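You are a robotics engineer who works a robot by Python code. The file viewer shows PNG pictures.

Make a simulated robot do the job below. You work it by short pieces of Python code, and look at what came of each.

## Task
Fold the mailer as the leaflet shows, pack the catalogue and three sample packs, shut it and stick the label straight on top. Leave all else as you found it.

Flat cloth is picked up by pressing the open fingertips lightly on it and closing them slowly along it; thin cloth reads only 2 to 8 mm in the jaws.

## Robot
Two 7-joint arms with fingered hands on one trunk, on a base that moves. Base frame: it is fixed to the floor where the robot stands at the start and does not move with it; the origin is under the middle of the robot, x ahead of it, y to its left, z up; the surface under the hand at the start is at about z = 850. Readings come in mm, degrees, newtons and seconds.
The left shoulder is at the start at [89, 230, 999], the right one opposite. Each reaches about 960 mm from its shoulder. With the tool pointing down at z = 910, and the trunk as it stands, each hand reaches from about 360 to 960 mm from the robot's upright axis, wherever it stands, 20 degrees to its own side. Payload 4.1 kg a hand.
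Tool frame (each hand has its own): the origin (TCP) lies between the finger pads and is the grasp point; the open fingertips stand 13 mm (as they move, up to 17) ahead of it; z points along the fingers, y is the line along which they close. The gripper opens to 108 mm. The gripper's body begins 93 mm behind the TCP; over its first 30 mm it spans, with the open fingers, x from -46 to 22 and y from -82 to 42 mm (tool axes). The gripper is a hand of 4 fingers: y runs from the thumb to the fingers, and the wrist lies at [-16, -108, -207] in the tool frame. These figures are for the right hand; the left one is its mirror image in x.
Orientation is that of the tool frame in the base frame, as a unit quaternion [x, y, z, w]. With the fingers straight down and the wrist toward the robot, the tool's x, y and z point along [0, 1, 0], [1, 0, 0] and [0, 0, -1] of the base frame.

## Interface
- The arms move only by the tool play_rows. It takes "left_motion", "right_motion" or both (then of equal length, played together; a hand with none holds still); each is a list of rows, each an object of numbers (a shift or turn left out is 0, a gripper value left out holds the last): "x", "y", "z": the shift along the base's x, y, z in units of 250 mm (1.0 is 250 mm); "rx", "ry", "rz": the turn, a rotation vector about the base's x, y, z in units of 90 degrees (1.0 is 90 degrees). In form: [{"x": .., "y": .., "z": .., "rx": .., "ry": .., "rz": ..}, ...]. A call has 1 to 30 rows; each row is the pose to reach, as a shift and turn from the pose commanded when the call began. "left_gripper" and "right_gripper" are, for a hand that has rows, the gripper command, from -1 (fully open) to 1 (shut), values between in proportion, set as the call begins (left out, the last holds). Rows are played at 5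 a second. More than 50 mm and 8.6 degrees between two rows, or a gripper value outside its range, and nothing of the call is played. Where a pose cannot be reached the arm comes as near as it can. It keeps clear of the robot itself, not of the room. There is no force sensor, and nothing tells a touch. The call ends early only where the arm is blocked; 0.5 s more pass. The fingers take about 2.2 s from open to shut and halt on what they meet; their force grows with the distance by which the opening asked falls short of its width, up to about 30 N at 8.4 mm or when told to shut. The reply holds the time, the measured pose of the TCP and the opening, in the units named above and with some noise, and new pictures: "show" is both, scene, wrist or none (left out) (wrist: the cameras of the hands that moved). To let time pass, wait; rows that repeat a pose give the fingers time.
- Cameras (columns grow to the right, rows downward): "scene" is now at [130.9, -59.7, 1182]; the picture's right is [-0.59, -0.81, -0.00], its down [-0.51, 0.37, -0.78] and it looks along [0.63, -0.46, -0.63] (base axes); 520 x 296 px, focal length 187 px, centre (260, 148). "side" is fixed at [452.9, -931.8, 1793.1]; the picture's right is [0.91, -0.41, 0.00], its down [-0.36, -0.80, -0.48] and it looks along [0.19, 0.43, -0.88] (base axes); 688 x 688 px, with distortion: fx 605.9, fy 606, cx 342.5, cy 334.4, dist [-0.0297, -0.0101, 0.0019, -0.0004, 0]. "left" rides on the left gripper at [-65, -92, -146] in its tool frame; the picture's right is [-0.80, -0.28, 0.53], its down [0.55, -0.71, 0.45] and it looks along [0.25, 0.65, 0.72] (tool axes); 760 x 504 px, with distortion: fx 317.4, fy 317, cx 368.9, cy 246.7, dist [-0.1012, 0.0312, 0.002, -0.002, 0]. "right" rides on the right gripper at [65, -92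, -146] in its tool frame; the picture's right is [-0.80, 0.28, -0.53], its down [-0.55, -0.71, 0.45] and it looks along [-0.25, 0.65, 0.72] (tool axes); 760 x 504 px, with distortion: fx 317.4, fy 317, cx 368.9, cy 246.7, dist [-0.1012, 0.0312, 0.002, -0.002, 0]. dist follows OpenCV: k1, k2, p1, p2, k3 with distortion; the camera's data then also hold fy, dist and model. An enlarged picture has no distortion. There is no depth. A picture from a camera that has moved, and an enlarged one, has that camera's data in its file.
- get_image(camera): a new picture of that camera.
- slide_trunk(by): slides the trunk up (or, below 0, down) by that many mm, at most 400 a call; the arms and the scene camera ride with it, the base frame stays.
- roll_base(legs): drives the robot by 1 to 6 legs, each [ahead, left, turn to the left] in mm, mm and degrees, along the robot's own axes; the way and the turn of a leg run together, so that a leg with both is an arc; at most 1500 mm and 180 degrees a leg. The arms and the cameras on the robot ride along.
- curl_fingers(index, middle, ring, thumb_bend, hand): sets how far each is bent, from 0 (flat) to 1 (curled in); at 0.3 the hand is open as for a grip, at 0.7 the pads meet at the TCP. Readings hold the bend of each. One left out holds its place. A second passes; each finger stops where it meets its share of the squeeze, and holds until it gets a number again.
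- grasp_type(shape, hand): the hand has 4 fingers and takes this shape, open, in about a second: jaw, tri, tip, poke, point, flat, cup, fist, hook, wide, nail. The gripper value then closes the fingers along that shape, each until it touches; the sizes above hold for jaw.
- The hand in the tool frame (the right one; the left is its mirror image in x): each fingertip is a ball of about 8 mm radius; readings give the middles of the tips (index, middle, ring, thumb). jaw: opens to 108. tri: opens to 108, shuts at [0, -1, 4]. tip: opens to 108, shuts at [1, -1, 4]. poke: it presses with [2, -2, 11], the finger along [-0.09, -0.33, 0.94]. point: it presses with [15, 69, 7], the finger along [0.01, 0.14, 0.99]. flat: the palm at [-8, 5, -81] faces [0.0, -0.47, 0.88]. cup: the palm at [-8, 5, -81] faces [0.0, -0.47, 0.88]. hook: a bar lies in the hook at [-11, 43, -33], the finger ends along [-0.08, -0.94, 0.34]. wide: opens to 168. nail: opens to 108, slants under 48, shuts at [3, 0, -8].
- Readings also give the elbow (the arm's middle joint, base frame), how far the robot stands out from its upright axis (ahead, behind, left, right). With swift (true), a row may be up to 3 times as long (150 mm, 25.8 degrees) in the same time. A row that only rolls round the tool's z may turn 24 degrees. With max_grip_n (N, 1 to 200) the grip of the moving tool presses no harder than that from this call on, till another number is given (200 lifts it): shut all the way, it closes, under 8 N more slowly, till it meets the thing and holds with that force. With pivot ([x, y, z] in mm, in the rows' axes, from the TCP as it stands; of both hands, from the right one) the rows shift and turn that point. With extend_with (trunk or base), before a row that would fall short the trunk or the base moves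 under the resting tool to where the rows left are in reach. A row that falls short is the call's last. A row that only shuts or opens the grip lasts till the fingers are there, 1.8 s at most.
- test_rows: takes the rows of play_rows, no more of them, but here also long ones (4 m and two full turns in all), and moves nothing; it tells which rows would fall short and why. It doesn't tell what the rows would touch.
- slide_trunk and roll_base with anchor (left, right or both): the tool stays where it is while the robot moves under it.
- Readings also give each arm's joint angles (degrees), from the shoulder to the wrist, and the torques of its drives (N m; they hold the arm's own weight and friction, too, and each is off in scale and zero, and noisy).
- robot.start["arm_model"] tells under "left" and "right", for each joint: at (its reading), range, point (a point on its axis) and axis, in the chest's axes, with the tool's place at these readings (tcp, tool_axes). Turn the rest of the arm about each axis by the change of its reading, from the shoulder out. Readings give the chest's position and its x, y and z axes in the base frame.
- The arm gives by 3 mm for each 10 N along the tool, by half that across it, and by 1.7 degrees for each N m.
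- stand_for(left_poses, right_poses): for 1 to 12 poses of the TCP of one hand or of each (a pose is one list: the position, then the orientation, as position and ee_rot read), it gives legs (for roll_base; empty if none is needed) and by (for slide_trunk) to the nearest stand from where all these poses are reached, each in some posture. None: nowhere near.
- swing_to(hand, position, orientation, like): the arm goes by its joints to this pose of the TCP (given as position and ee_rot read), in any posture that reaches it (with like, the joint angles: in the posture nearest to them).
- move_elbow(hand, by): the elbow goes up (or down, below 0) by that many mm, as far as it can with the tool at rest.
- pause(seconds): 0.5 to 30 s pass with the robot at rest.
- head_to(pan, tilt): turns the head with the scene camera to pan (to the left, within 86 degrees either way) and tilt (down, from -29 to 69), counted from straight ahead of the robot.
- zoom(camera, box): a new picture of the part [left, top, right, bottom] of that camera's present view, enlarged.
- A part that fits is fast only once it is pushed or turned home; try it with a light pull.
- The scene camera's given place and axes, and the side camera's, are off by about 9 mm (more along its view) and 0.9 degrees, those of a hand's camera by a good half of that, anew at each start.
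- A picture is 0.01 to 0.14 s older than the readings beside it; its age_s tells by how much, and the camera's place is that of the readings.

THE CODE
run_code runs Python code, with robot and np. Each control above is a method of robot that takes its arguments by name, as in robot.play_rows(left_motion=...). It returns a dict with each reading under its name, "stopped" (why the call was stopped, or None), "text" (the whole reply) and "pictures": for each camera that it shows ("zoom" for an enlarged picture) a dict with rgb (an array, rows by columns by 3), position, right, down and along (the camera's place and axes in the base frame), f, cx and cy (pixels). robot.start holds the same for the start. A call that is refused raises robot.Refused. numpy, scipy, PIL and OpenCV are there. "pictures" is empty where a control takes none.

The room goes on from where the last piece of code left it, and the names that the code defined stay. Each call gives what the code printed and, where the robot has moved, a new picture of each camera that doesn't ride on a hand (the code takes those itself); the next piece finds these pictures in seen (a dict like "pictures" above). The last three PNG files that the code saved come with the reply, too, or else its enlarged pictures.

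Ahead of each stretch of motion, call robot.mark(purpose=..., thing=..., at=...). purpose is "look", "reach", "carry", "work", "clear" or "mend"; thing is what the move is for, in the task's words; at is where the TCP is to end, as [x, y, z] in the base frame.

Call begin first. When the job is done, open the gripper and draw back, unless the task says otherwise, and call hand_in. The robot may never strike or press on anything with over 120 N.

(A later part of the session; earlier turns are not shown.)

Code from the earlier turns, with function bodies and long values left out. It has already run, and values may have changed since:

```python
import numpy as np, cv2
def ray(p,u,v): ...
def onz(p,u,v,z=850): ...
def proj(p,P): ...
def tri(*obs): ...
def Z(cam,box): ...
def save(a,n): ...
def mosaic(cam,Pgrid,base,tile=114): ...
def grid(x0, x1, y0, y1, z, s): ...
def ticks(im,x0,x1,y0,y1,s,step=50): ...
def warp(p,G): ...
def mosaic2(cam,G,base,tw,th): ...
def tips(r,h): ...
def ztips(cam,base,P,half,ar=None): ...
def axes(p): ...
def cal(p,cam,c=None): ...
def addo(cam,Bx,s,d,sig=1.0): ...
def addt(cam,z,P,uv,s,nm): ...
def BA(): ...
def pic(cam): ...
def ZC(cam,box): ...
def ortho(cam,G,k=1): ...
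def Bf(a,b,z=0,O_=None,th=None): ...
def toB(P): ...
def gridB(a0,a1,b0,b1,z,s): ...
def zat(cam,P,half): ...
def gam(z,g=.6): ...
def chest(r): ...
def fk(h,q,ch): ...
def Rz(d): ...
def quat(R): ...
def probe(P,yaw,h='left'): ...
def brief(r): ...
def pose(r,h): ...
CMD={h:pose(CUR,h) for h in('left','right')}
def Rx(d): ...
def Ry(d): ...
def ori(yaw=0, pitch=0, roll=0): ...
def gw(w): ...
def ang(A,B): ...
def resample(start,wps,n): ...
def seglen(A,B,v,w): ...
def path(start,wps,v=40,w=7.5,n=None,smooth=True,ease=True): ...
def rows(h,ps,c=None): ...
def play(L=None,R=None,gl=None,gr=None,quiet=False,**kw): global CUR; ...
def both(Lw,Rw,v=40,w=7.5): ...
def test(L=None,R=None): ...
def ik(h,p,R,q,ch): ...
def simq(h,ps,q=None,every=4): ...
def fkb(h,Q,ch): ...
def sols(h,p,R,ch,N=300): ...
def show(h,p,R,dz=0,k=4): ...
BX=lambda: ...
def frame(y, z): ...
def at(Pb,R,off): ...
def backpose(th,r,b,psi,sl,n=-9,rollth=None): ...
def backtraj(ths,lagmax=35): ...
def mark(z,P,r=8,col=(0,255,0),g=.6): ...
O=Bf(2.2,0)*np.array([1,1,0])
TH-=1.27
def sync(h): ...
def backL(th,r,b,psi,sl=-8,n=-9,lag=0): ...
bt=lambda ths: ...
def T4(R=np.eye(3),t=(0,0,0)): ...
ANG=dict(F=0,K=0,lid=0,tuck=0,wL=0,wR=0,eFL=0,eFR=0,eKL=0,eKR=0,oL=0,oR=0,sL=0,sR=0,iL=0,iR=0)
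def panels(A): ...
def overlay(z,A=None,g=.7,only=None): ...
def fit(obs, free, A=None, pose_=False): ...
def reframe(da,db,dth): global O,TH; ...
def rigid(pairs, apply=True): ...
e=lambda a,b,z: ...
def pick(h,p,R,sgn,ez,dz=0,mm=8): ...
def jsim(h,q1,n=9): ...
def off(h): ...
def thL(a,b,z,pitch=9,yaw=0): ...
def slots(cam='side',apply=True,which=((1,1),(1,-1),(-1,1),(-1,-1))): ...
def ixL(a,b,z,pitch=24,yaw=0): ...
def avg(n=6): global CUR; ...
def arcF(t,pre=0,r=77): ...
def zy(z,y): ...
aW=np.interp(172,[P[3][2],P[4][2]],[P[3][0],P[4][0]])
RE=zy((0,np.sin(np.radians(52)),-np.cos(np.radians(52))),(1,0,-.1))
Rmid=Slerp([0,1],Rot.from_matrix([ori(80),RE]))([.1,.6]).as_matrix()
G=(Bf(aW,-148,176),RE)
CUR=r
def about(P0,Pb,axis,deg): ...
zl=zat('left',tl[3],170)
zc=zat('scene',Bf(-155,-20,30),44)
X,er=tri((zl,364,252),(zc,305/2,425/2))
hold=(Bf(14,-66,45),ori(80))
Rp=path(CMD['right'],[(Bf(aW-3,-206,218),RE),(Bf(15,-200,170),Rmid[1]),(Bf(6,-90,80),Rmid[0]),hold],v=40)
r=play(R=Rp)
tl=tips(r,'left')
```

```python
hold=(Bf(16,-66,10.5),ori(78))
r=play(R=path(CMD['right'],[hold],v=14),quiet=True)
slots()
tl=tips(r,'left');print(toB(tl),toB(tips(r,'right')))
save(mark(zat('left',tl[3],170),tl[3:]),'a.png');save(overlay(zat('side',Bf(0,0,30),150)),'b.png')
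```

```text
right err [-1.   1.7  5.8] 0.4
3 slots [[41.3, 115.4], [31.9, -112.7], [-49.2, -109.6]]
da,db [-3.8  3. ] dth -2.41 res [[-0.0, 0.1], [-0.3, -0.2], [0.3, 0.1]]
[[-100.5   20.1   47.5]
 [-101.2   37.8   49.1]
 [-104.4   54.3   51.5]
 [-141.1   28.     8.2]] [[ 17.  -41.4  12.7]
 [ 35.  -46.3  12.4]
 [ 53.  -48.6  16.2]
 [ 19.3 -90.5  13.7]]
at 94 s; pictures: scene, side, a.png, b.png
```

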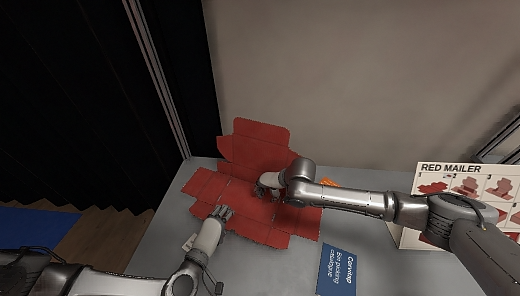

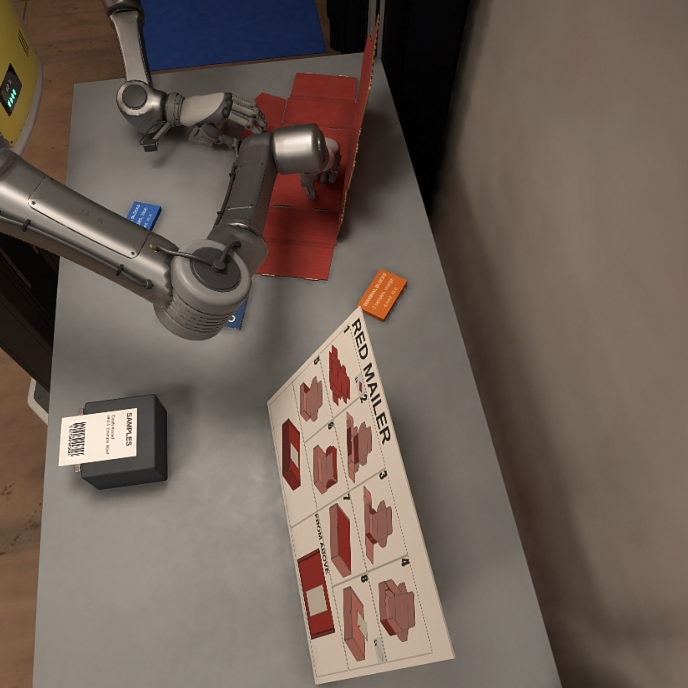

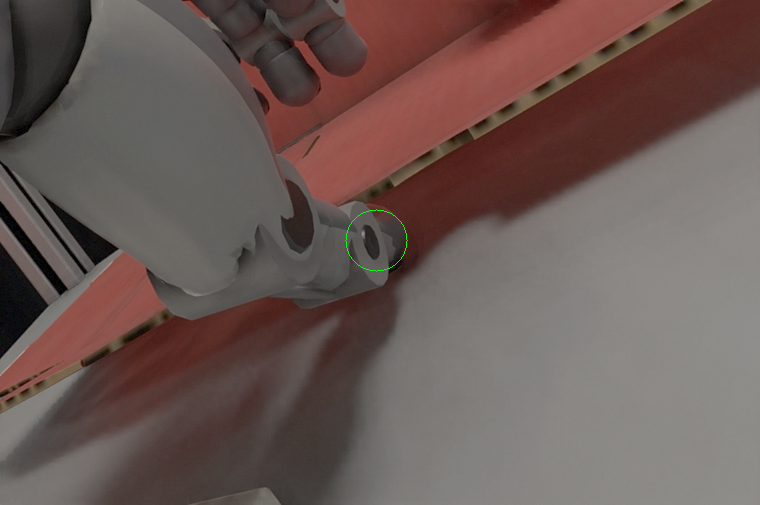

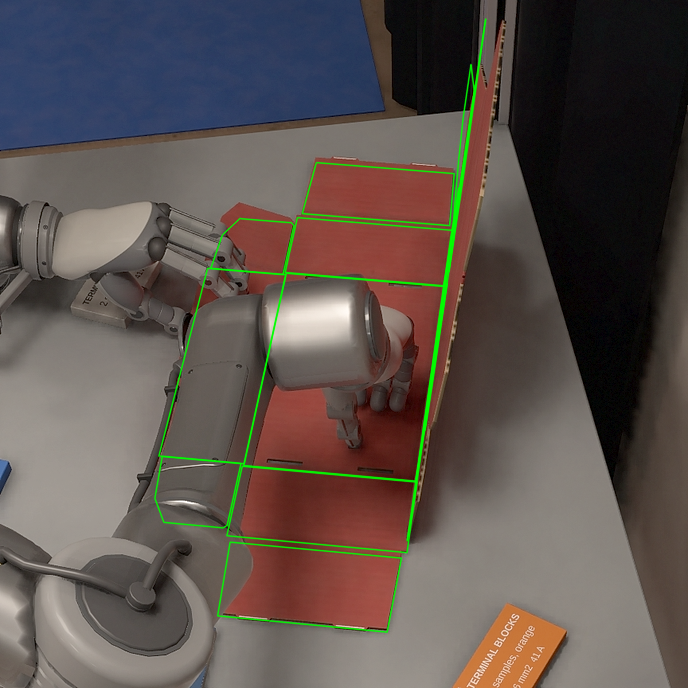

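```python
OL=off('left')
def frontpose(t,b=None):
    ph=np.radians(t-9);return thL(-76.7-66.5*np.cos(ph),np.interp(t,[15,90],[28,44]) if b is None else b,1.5+66.5*np.sin(ph),np.interp(t,[15,60,100,138],[45,32,18,12]))
T=[frontpose(t) for t in(18,24,32,41,51,61,71,81,91,101,111,120,128,134,138)];test(L=T)
robot.mark(purpose='work',thing='mailer front wall',at=T[-1][0].tolist())
r=play(L=T)
A=dict(ANG);A.update(F=138,K=81);save(overlay(zat('side',Bf(-20,0,30),110),A),'a.png')
save(cv2.resize(overlay(zat('scene',Bf(-40,0,30),70),A),None,fx=2,fy=2),'b.png')
```

```text
every row is in reach
left fingertips at the last pose, as now bent (base frame): [[803.0, -60.0, 915.0], [813.0, -45.0, 915.0], [821.0, -30.0, 919.0], [761.0, -24.0, 904.0]]
t 98.0 stopped None
left [784.5, -41.0, 917.0] B [-6.7 40.6 67. ] w 40.2 jaw q [40.5, 57.0, -81.1, 124.4, -3.3, -64.4, 89.7] elb [658.6, 381.4, 1160.8]
right [758.3, -146.1, 866.7] B [ 23.8 -63.4  16.7] w 30.8 jaw q [55.3, 31.3, -80.3, 100.7, 48.5, -42.9, 17.4] elb [464.1, -483.4, 1140.7]
left joints allow a turn about the tool's z of: [340.0, -60.0]
left err [ 1.  -0.8  3.6] 0.3
at 98 s; pictures: scene, side, a.png, b.png
```

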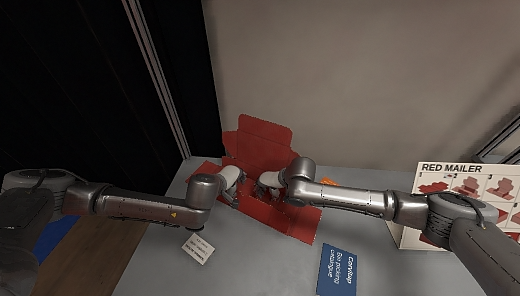

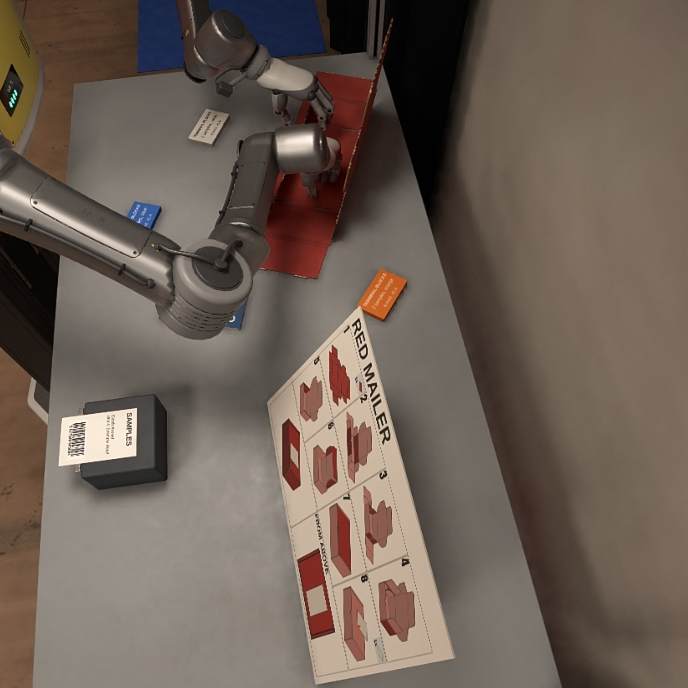

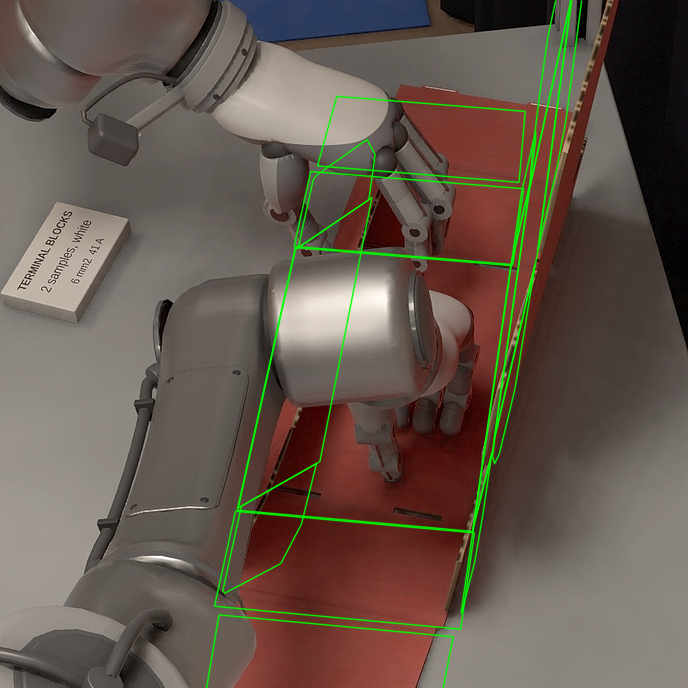

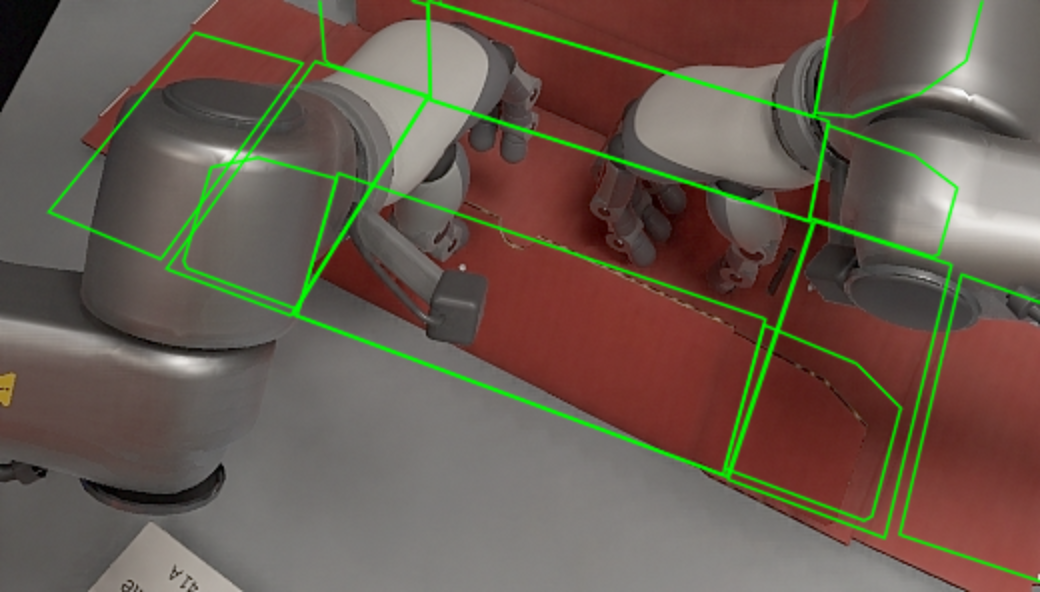

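```python
BB=(-200,150,-340,320)
save(ticks(ortho('side',gridB(*BB,3,2)),*BB,2,50),'c.png')
print(toB(tips(CUR,'left')),CUR['left_fingertips'])
```

```text
[[ 20.8  32.8  67.8]
 [ 21.8  50.5  69.1]
 [ 21.   67.3  72.4]
 [-32.6  43.3  58.4]] [[-7.6, 27.1, 4.9], [10.1, 28.3, 3.8], [26.8, 28.2, 0.3], [2.7, -27.1, 3.1]]
at 98 s; pictures: c.png
```

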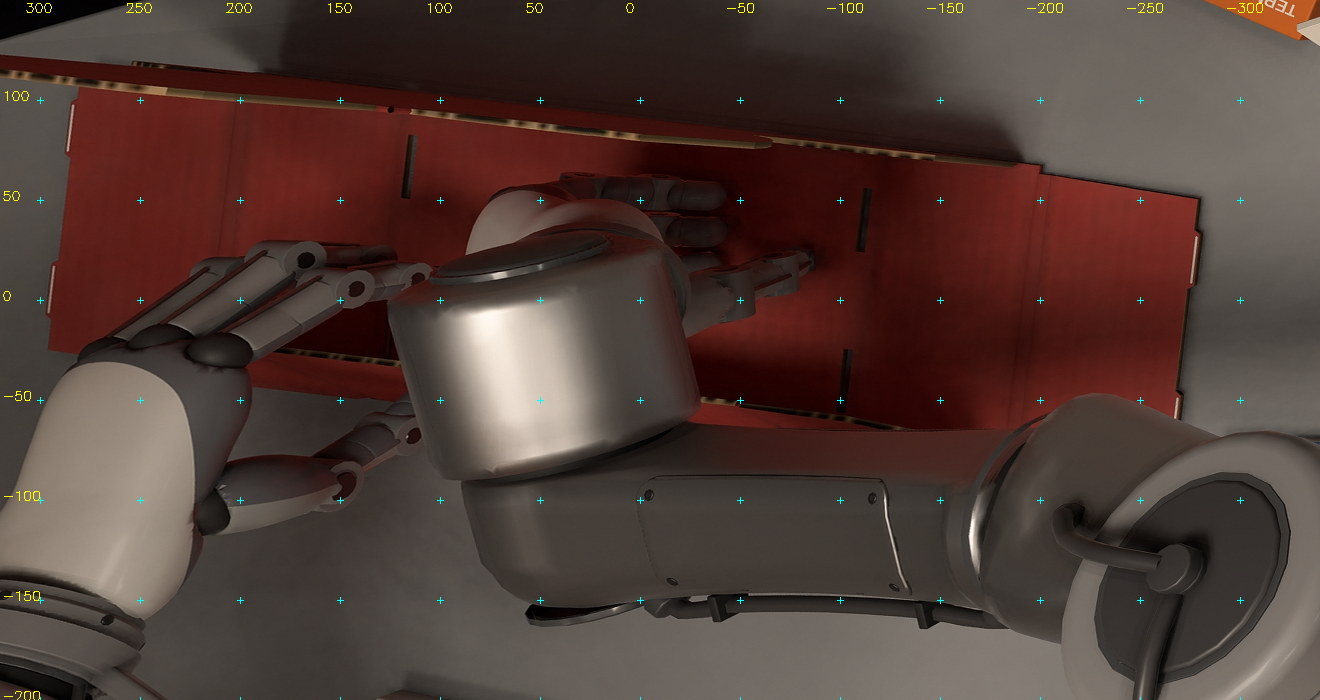

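```python
def px(u,v,BB=BB,s=2): return (BB[1]-v/s,BB[3]-u/s)
rigid([((40.3,114.3),px(409,167)),((40.3,-114.3),px(864,219)),((-40.3,-114.3),px(846,380))])
print('TH',TH,O)
zc=zat('scene',Bf(-50,-20,30),70)
A=dict(ANG);A.update(F=122,K=84)
save(cv2.resize(overlay(zc,A,only=['F','eFR','floor']),None,fx=2,fy=2),'b.png');save(overlay(zat('side',Bf(20,0,60),150),A),'a.png')
print(toB(tips(CUR,'left'))[3],toB(tips(CUR,'right')))
```

```text
da,db [13.3  6.2] dth -6.53 res [[-0.1, -0.3], [-0.1, 0.1], [0.3, 0.2]]
TH -36.889895953788084 [784.4 -80.8   0. ]
[-49.8  31.7  58.4] [[ 10.7 -45.2  13. ]
 [ 28.8 -45.7  12.6]
 [ 47.4 -46.6  16.5]
 [ 17.1 -90.3  13.2]]
at 98 s; pictures: b.png, a.png
```

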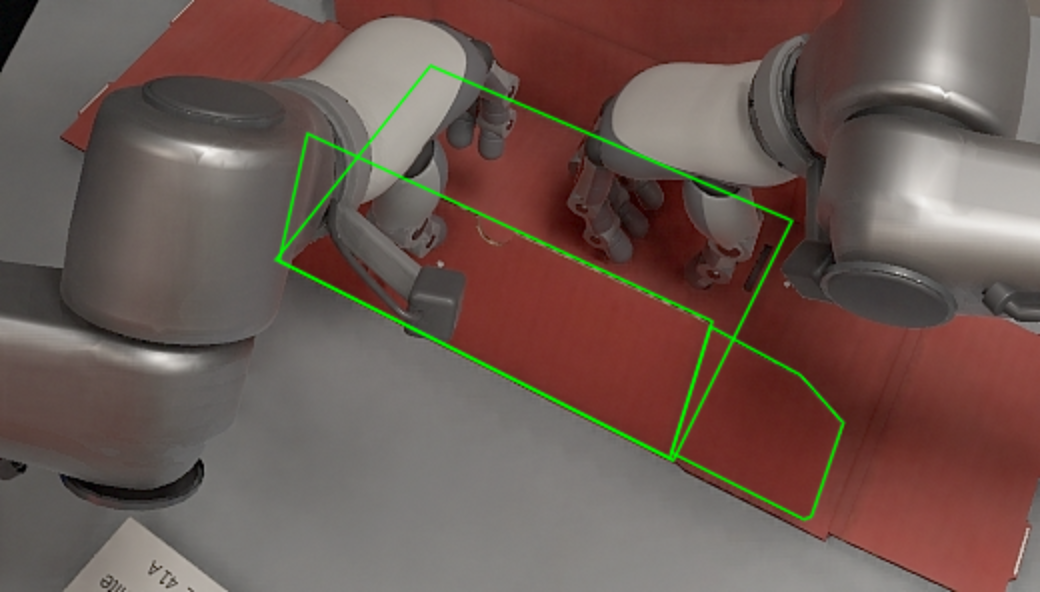

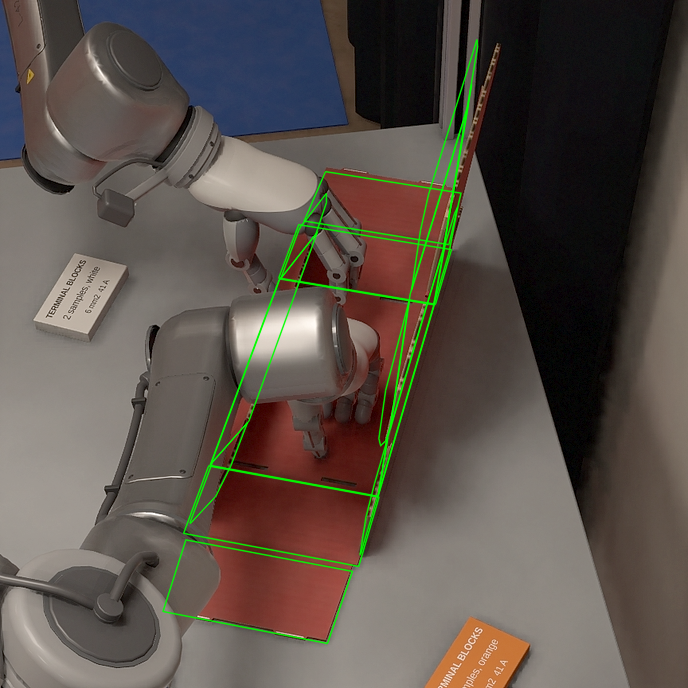

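```python
OL=off('left');THL=np.array([2.7,-27.1,3.1])
def frontpose(t,b=33):
    ph=np.radians(t-8);return thL(-76.7-63.5*np.cos(ph),b,1.5+63.5*np.sin(ph),np.interp(t,[60,100,138],[25,16,12]),6)
r=play(L=[frontpose(t) for t in(128,134,139,142)],quiet=True)
A=dict(ANG);A.update(F=140,K=80.5)
zc=zat('scene',Bf(-50,-20,30),70);save(cv2.resize(overlay(zc,A,only=['F','eFR','floor']),None,fx=2,fy=2),'b.png')
T=[frontpose(t) for t in(134,122,110,98,86,76)];test(L=T)
r=play(L=T,quiet=True)
A.update(F=90);zc=zat('scene',Bf(-50,-20,30),70);save(cv2.resize(overlay(zc,A,only=['F','eFR','floor']),None,fx=2,fy=2),'c.png')
save(overlay(zat('side',Bf(0,0,60),130),A),'a.png')
```

```text
left err [-1.  -0.3  4.6] 0.4
every row is in reach
left fingertips at the last pose, as now bent (base frame): [[761.0, -28.0, 926.0], [771.0, -13.0, 926.0], [779.0, 2.0, 930.0], [721.0, 9.0, 906.0]]
left err [-0.5  0.5  1.3] 0.1
at 101 s; pictures: scene, side, b.png, c.png, a.png
```

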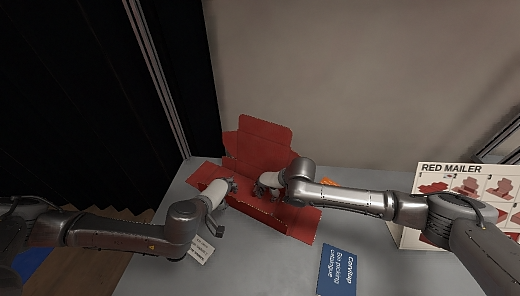

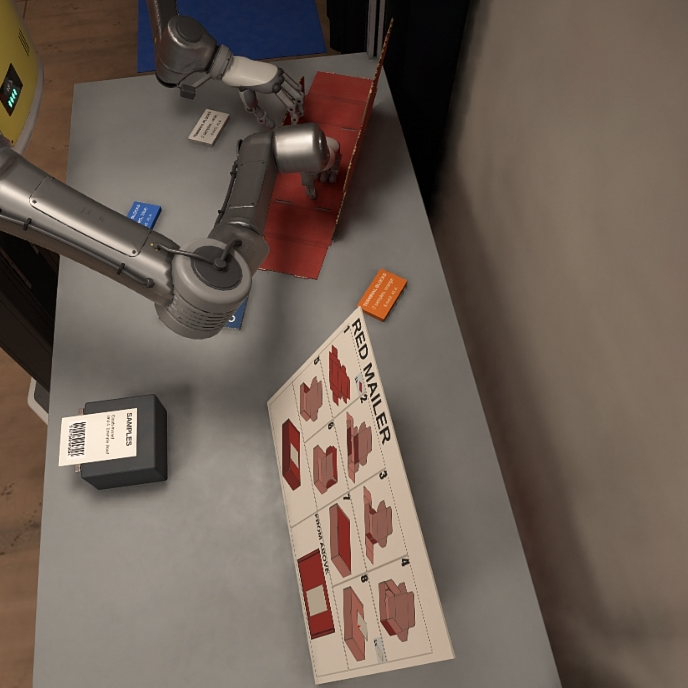

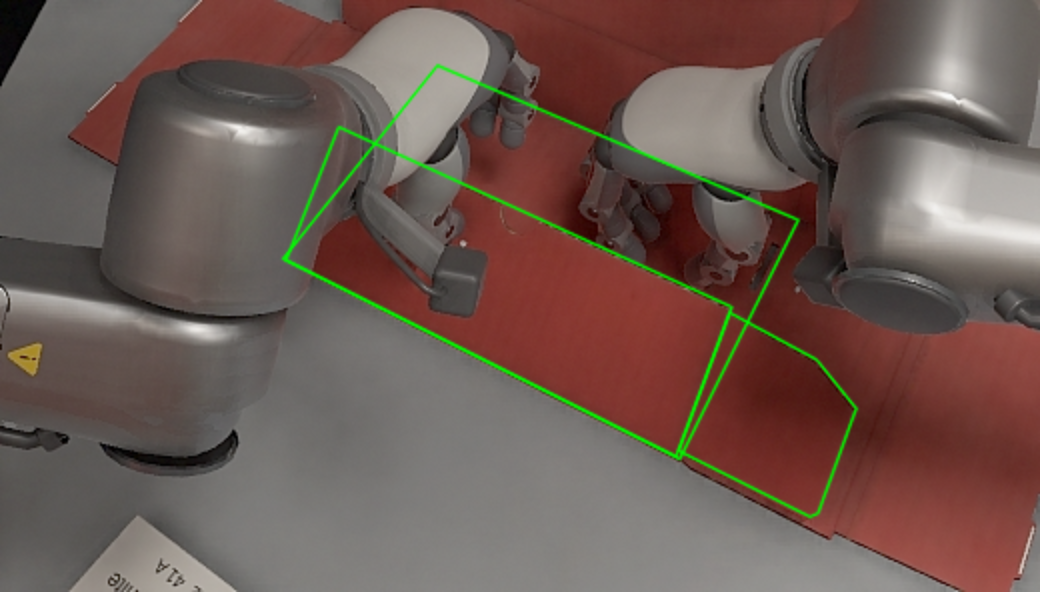

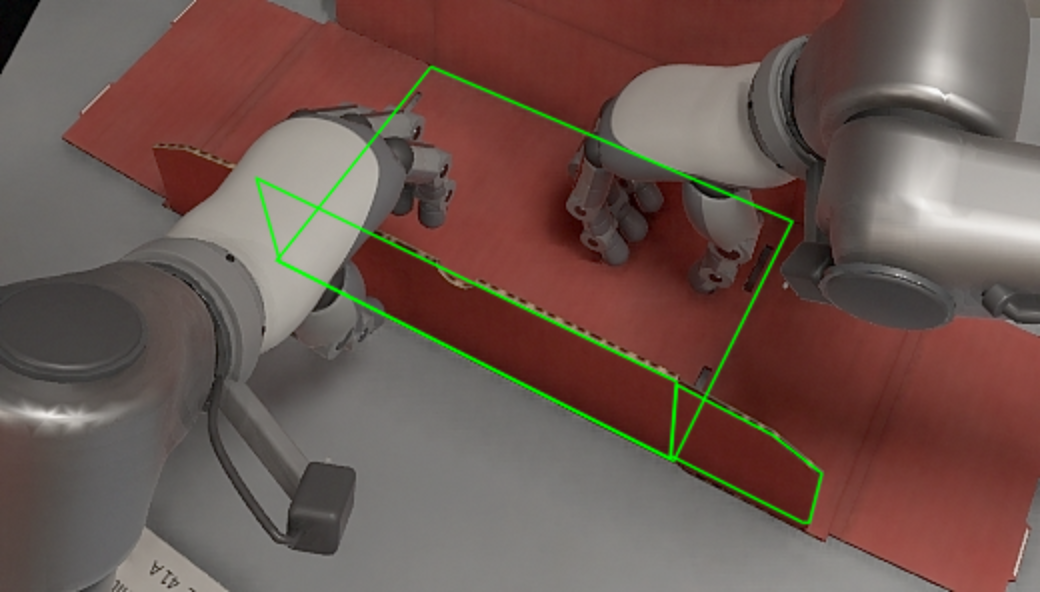

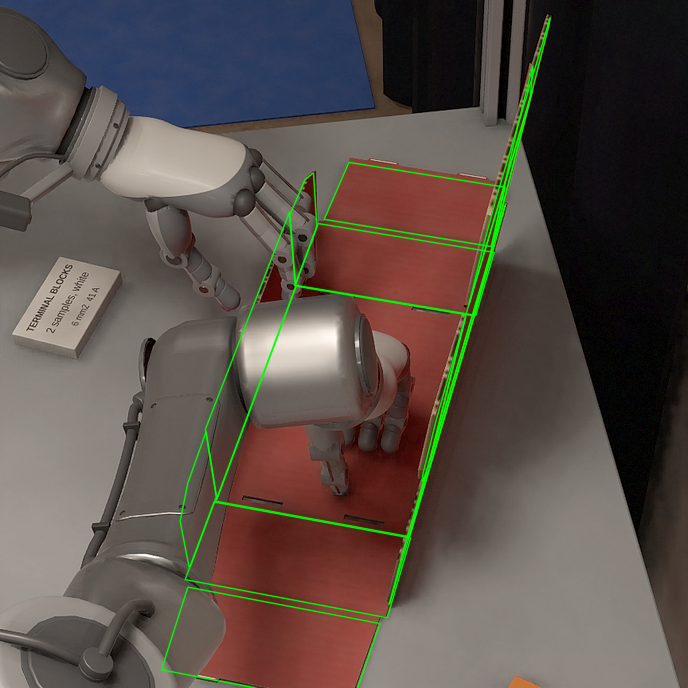

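```python
ANG.update(F=90.5,K=80.5)
slots()
sn=lambda d:np.sin(np.radians(d));cs=lambda d:np.cos(np.radians(d))
def pinchL(b=52,z=55,tilt=35): return (Bf(-76.5,b,z),zy((0,-sn(tilt),-cs(tilt)),(1,0,0)))
GL=pinchL()
Lp=path(CMD['left'],[GL],v=20,w=7);
Rw=[(Bf(16,-70,105),ori(86)),(Bf(15,-170,150),ori(90,5)),(Bf(15,-260,150),ori(95,10))]
Rp=path(CMD['right'],Rw,v=36)
O2=np.array([762,10,0.]);TH2=-16.
def carried(P0,O1,TH1,O2,TH2,ss):
    out=[]
    for s in ss:
        Q=Rz((TH2-TH1)*s);c=O1+(O2-O1)*s;out.append((c+Q@(P0[0]-O1),Q@P0[1]))
    return out
ss=0.5-0.5*np.cos(np.pi*np.arange(1,11)/10)
Mv=carried(GL,O,TH,O2,TH2,ss)
q=simq('left',Lp);simq('left',Mv,q,3);simq('right',Rp)
test(Lp+[GL]*(len(Rp)-len(Lp))+Mv,Rp)
print(toB(tips(CUR,'left')))
for p,R in Lp: print([toB(p+R@np.array(o)).round().tolist() for o in CUR['left_fingertips']])
```

```text
3 slots [[41.2, 114.2], [40.3, -114.2], [-40.8, -114.0]]
da,db [0.3 0.1] dth -0.27 res [[-0.0, 0.1], [-0.2, -0.2], [0.3, 0.1]]
left 3 [ 33  69 -78 123  -5 -32 100] e 0 elbB [-460.  326.  347.] wrB [-218.  121.  231.]
left 6 [ 42  72 -86 114  13  -8  98] e 0 elbB [-439.  334.  382.] wrB [-185.  184.  215.]
left 2 [ 33  74 -79 118   9 -12 100] e 0 elbB [-473.  335.  370.] wrB [-213.  182.  215.]
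left 5 [ 16  75 -65 123  -1 -20 108] e 0 elbB [-539.  328.  351.] wrB [-271.  173.  215.]
left 8 [  5  75 -57 126  -7 -25 113] e 0 elbB [-580.  319.  343.] wrB [-309.  164.  215.]
left 9 [  5  75 -57 127  -8 -25 114] e 0 elbB [-583.  318.  342.] wrB [-312.  164.  215.]
right 3 [ 61  37 -76 111  54 -49  22] e 0 elbB [   9. -529.  348.] wrB [  26. -188.  322.]
right 7 [ 57  60 -74 127  66 -37   6] e 0 elbB [ -24. -674.  399.] wrB [  36. -340.  342.]
right 9 [ 56  69 -75 129  78 -30  -9] e 0 elbB [ -48. -718.  430.] wrB [  43. -401.  335.]
every row is in reach
left fingertips at the last pose, as now bent (base frame): [[726.0, 65.0, 906.0], [731.0, 79.0, 896.0], [736.0, 95.0, 890.0], [676.0, 89.0, 901.0]]
right fingertips at the last pose, as now bent (base frame): [[645.0, -271.0, 999.0], [659.0, -281.0, 999.0], [675.0, -292.0, 1003.0], [629.0, -317.0, 992.0]]
[[ -50.7   28.9   76.1]
 [ -51.9   46.6   77.6]
 [ -55.    63.    80.8]
 [-103.5   32.9   58.3]]
[[-50.0, 30.0, 72.0], [-51.0, 48.0, 73.0], [-53.0, 65.0, 75.0], [-103.0, 34.0, 56.0]]
[[-50.0, 33.0, 69.0], [-50.0, 50.0, 68.0], [-52.0, 67.0, 69.0], [-104.0, 37.0, 56.0]]
[[-50.0, 35.0, 66.0], [-49.0, 52.0, 63.0], [-51.0, 69.0, 62.0], [-104.0, 40.0, 55.0]]
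[[-49.0, 37.0, 63.0], [-49.0, 54.0, 58.0], [-50.0, 71.0, 56.0], [-104.0, 43.0, 54.0]]
[[-49.0, 39.0, 60.0], [-48.0, 56.0, 54.0], [-49.0, 72.0, 49.0], [-104.0, 46.0, 53.0]]
[[-49.0, 41.0, 57.0], [-48.0, 57.0, 49.0], [-48.0, 73.0, 44.0], [-104.0, 50.0, 52.0]]
[[-49.0, 43.0, 55.0], [-48.0, 58.0, 46.0], [-48.0, 74.0, 39.0], [-104.0, 52.0, 52.0]]
at 101 s; pictures: scene, side, 548_zoom.png, 550_zoom.png, 552_zoom.png
```

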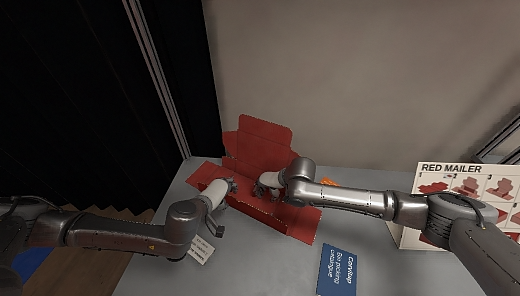

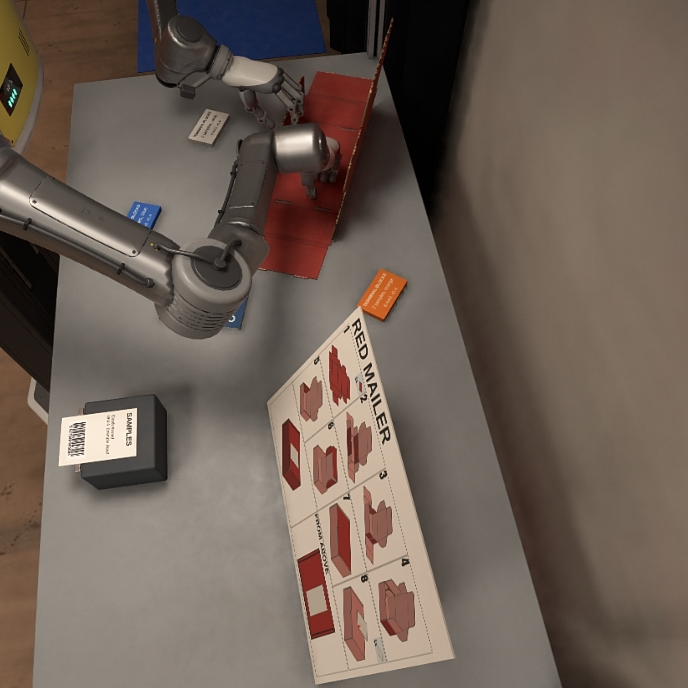

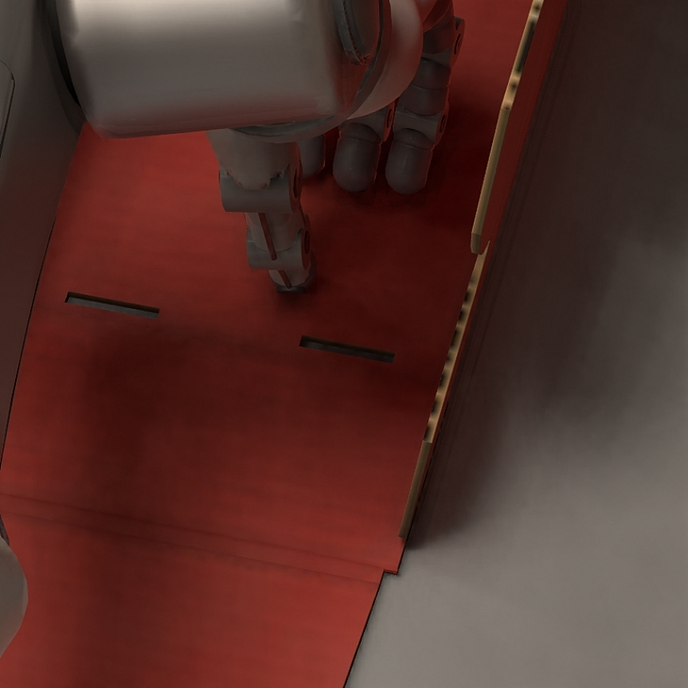

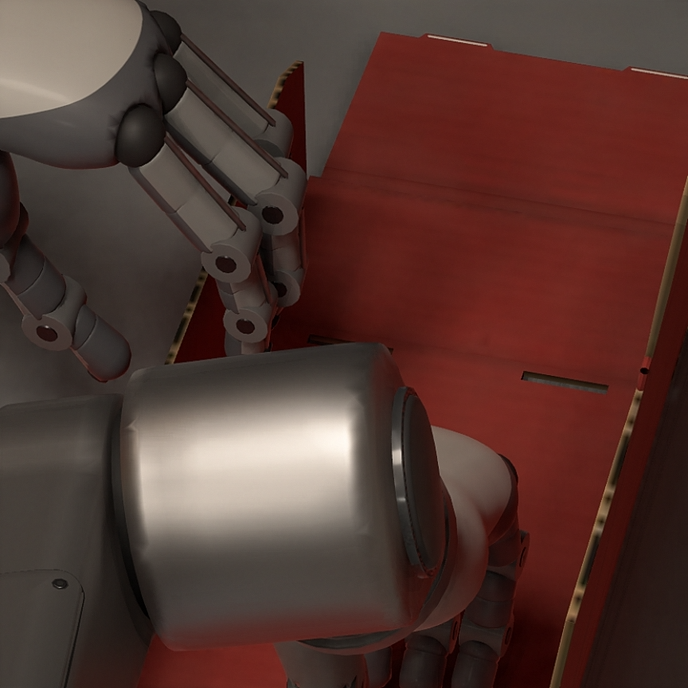

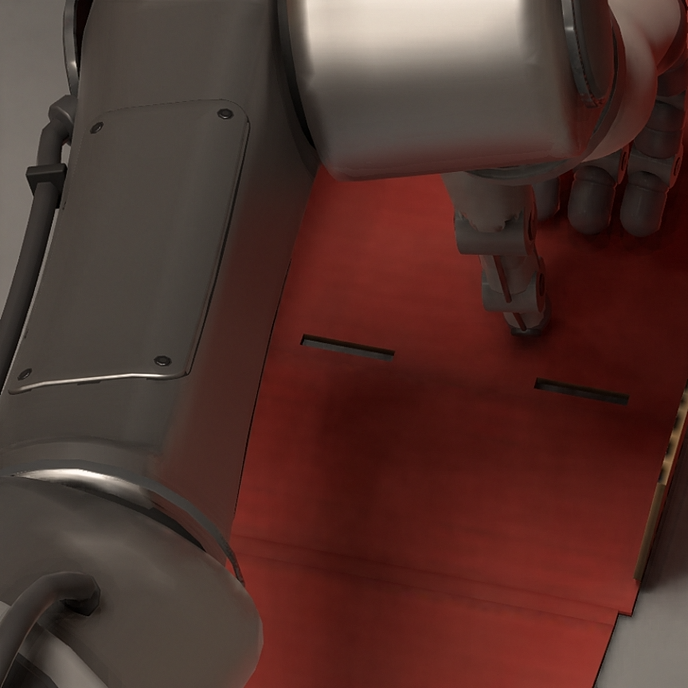

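```python
GL=pinchL(tilt=25);GL=(GL[0]-off('left')*np.array([1,1,0]),GL[1])
Lp=path(CMD['left'],[GL],v=20,w=7)
robot.mark(purpose='reach',thing='mailer front wall, to hold it',at=GL[0].tolist())
play(L=Lp,quiet=True)
r=play([GL],path(CMD['right'],Rw,v=36),gl=1,max_grip_n=20)
print(r['left_fingertips'],toB(tips(r,'left')))
Mv=carried(GL,O,TH,O2,TH2,ss);test(L=Mv)
robot.mark(purpose='carry',thing='mailer, slid square to the robot',at=Mv[-1][0].tolist())
r=play(L=Mv);O,TH=O2.copy(),TH2
slots();save(overlay(zat('side',Bf(0,0,60),170)),'a.png')
```

```text
left err [ 0.2  0.2 -0.1] 0.2
t 105.5 stopped None
left [754.6, 6.4, 905.2] B [-76.7  51.3  55.2] w 0.0 jaw q [42.3, 72.1, -85.3, 120.6, 14.2, -22.4, 91.5] elb [638.6, 443.6, 1235.9]
right [640.8, -296.9, 998.9] B [  15.8 -259.2  148.9] w 29.8 jaw q [55.7, 69.5, -75.0, 130.2, 75.2, -29.4, -6.2] elb [309.2, -627.5, 1274.8]
left joints allow a turn about the tool's z of: [360.0, -120.0]|right joints allow a turn about the tool's z of: [110.0, -200.0]
left err [-0.7 -0.2  0.2] 0.1
right err [ 0.8  0.8 -1.1] 0.4
[[-13.8, 3.4, 4.1], [9.1, 6.4, 2.7], [26.9, 6.3, 0.5], [-1.6, -9.2, 2.5]] [[-73.3  37.1  57.3]
 [-70.3  58.4  48.9]
 [-70.5  75.5  43.4]
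 [-85.9  48.8  53.6]]
every row is in reach
left fingertips at the last pose, as now bent (base frame): [[702.0, 67.0, 907.0], [711.0, 85.0, 898.0], [715.0, 102.0, 893.0], [694.0, 81.0, 903.0]]
t 107.9 stopped None
left [703.3, 81.5, 905.6] B [-163.    80.2   55.6] w 0.0 jaw q [16.6, 78.1, -70.0, 131.4, -8.4, -37.8, 113.7] elb [550.0, 512.7, 1220.6]
right [640.5, -298.3, 999.4] B [  16.4 -260.5  149.4] w 29.8 jaw q [55.9, 69.3, -75.1, 130.0, 75.6, -29.6, -6.3] elb [311.3, -626.1, 1273.9]
left joints allow a turn about the tool's z of: [360.0, -100.0]
left err [-0.5  0.9  0.6] 0.3
1 slots [[45.2, 102.3]]
at 108 s; pictures: scene, side, a.png
```

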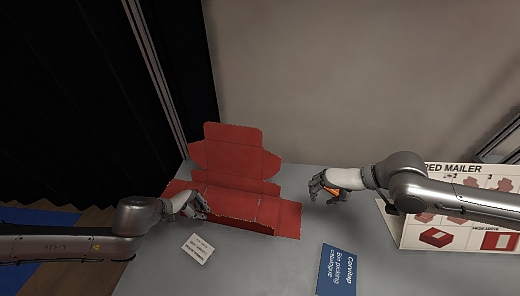

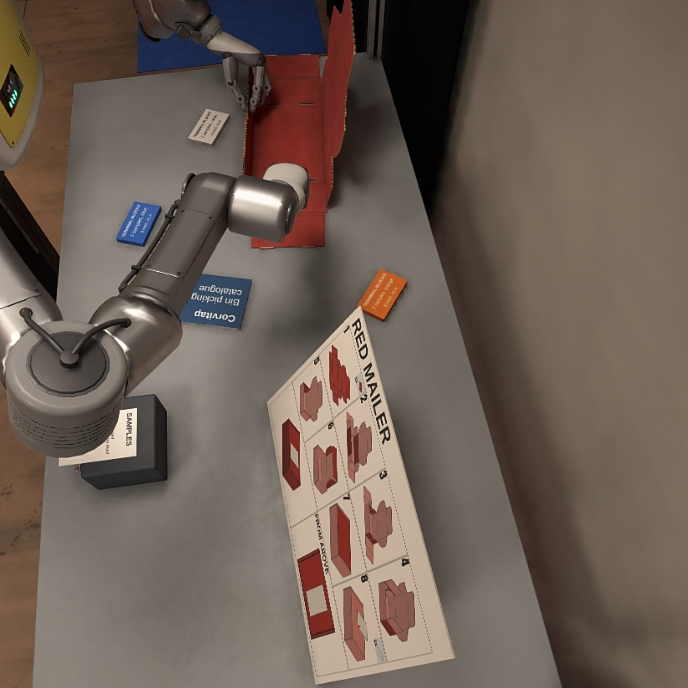

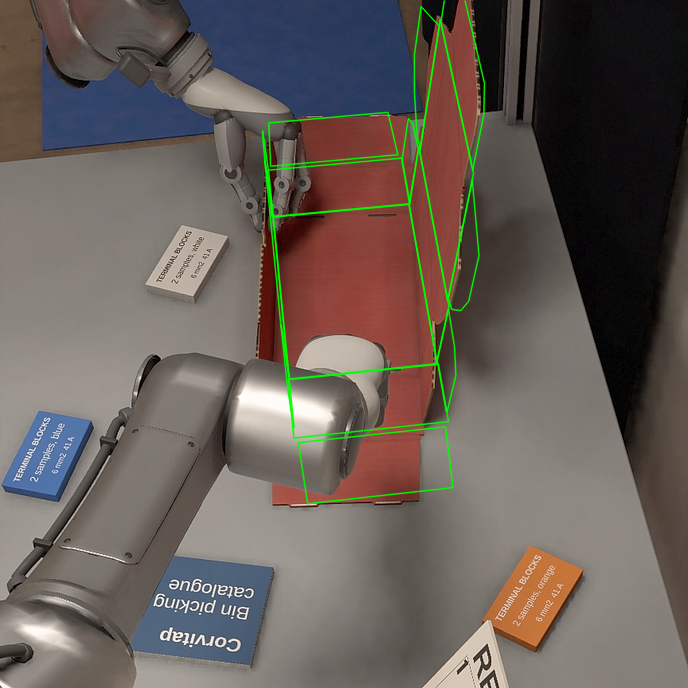

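```python
BB=(-200,200,-340,340)
save(ticks(ortho('side',gridB(*BB,3,2)),*BB,2,50),'c.png');print(CUR['left_fingertips'])
```

```text
[[-12.3, 2.5, 4.5], [9.9, 5.5, 4.4], [27.1, 7.4, 0.2], [-1.6, -9.2, 2.5]]
at 108 s; pictures: c.png
```

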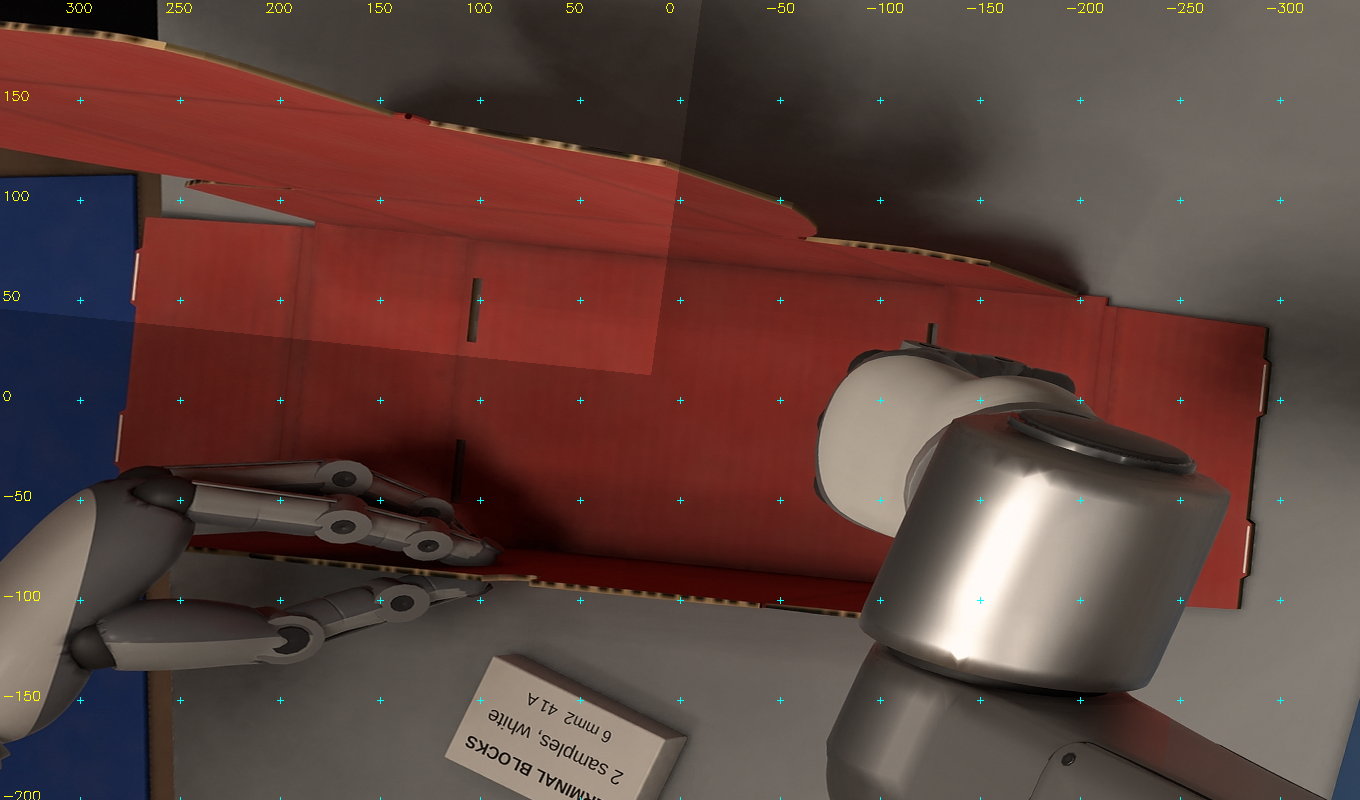

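```python
BB=(-200,200,-340,340);P_=lambda u,v:(BB[1]-v/2,BB[3]-u/2)
rigid([((40.3,114.3),P_(475,310)),((-40.3,114.3),P_(459,471)),((71,-280.5),P_(1267,327)),((-71,-280.5),P_(1239,607)),((71,280.5),P_(146,217))])
print(TH,O)
robot.mark(purpose='reach',thing='mailer back right ear',at=Bf(100,-160,25).tolist())
r=robot.grasp_type(shape='point',hand='right');CUR=r;print(r['right_fingertips'])
IXR=np.array(r['right_fingertips'][0])
O2=Bf(0,16)*np.array([1,1,0]);GL=CMD['left']
Mv=carried(GL,O,TH,O2,TH+1.5,[.15,.5,.85,1]);Mv+=[(Mv[-1][0]+[0,0,-1.5],Mv[-1][1]),(Mv[-1][0]+[0,0,-3],Mv[-1][1])]
O,TH=O2,TH+1
def earR(tip,yaw=90,pitch=15,roll=0): return at(tip,ori(yaw,pitch,roll),IXR)
w=earR((100,-222,48),86,15,6)
print('finger dir',Rz(-TH)@w[1]@[0,.14,.99],'wrist',w[0]+w[1]@[-16,-108,-207])
Rp=path(CMD['right'],[w],v=30);simq('right',Rp);test(Mv,Rp)
r=play(Mv,Rp)
slots();save(overlay(zat('side',Bf(0,0,60),170)),'a.png');save(overlay(pic('right'),only=['eKR','K','eFR','oR']),'b.png')
```

```text
da,db [-6.3 -6.9] dth -5.53 res [[-0.2, 0.5], [0.1, 0.3], [0.8, 0.6], [-0.5, 0.2], [-0.1, -1.5]]
-21.530476960142657 [754.    5.1   0. ]
[[14.9, 70.6, -1.1], [-11.3, -7.9, -58.4], [-27.2, -11.3, -62.9], [10.9, 36.9, -28.9]]
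finger dir [-0.1  0.4 -0.9] wrist [ 729.9 -449.1 1046.4]
right 3 [ 57  56 -74 106 105 -33 -40] e 0 elbB [-140. -703.  381.] wrB [  73. -464.  255.]
right 6 [ 54  43 -67  83 117 -45 -60] e 0 elbB [-117. -642.  327.] wrB [ 137. -450.  196.]
every row is in reach
left fingertips at the last pose, as now bent (base frame): [[709.0, 82.0, 902.0], [715.0, 100.0, 895.0], [719.0, 116.0, 891.0], [699.0, 94.0, 900.0]]
right fingertips at the last pose, as now bent (base frame): [[775.0, -222.0, 898.0], [766.0, -318.0, 930.0], [779.0, -328.0, 930.0], [765.0, -261.0, 915.0]]
t 111.4 stopped None
left [706.4, 94.0, 904.0] B [-76.   50.5  54. ] w 0.0 jaw q [14.5, 79.2, -68.2, 130.7, -9.5, -36.5, 115.3] elb [543.7, 517.5, 1223.5]
right [759.7, -289.6, 876.5] B [ 108.4 -290.    26.5] w 103.6 point q [53.3, 43.4, -66.6, 85.1, 115.7, -44.2, -58.2] elb [420.0, -546.3, 1172.8]
left joints allow a turn about the tool's z of: [360.0, -100.0]|right joints allow a turn about the tool's z of: [20.0, -140.0]
left err [-0.6 -0.2  2. ] 0.3
right err [-1.6  0.4 -0.7] 0.4
3 slots [[31.7, 124.4], [55.8, -102.9], [-24.7, -111.7]]
da,db [3.6 6.4] dth 6.04 res [[-0.0, -0.1], [-0.1, -0.1], [0.2, 0.2]]
at 112 s; pictures: scene, side, a.png, b.png
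```

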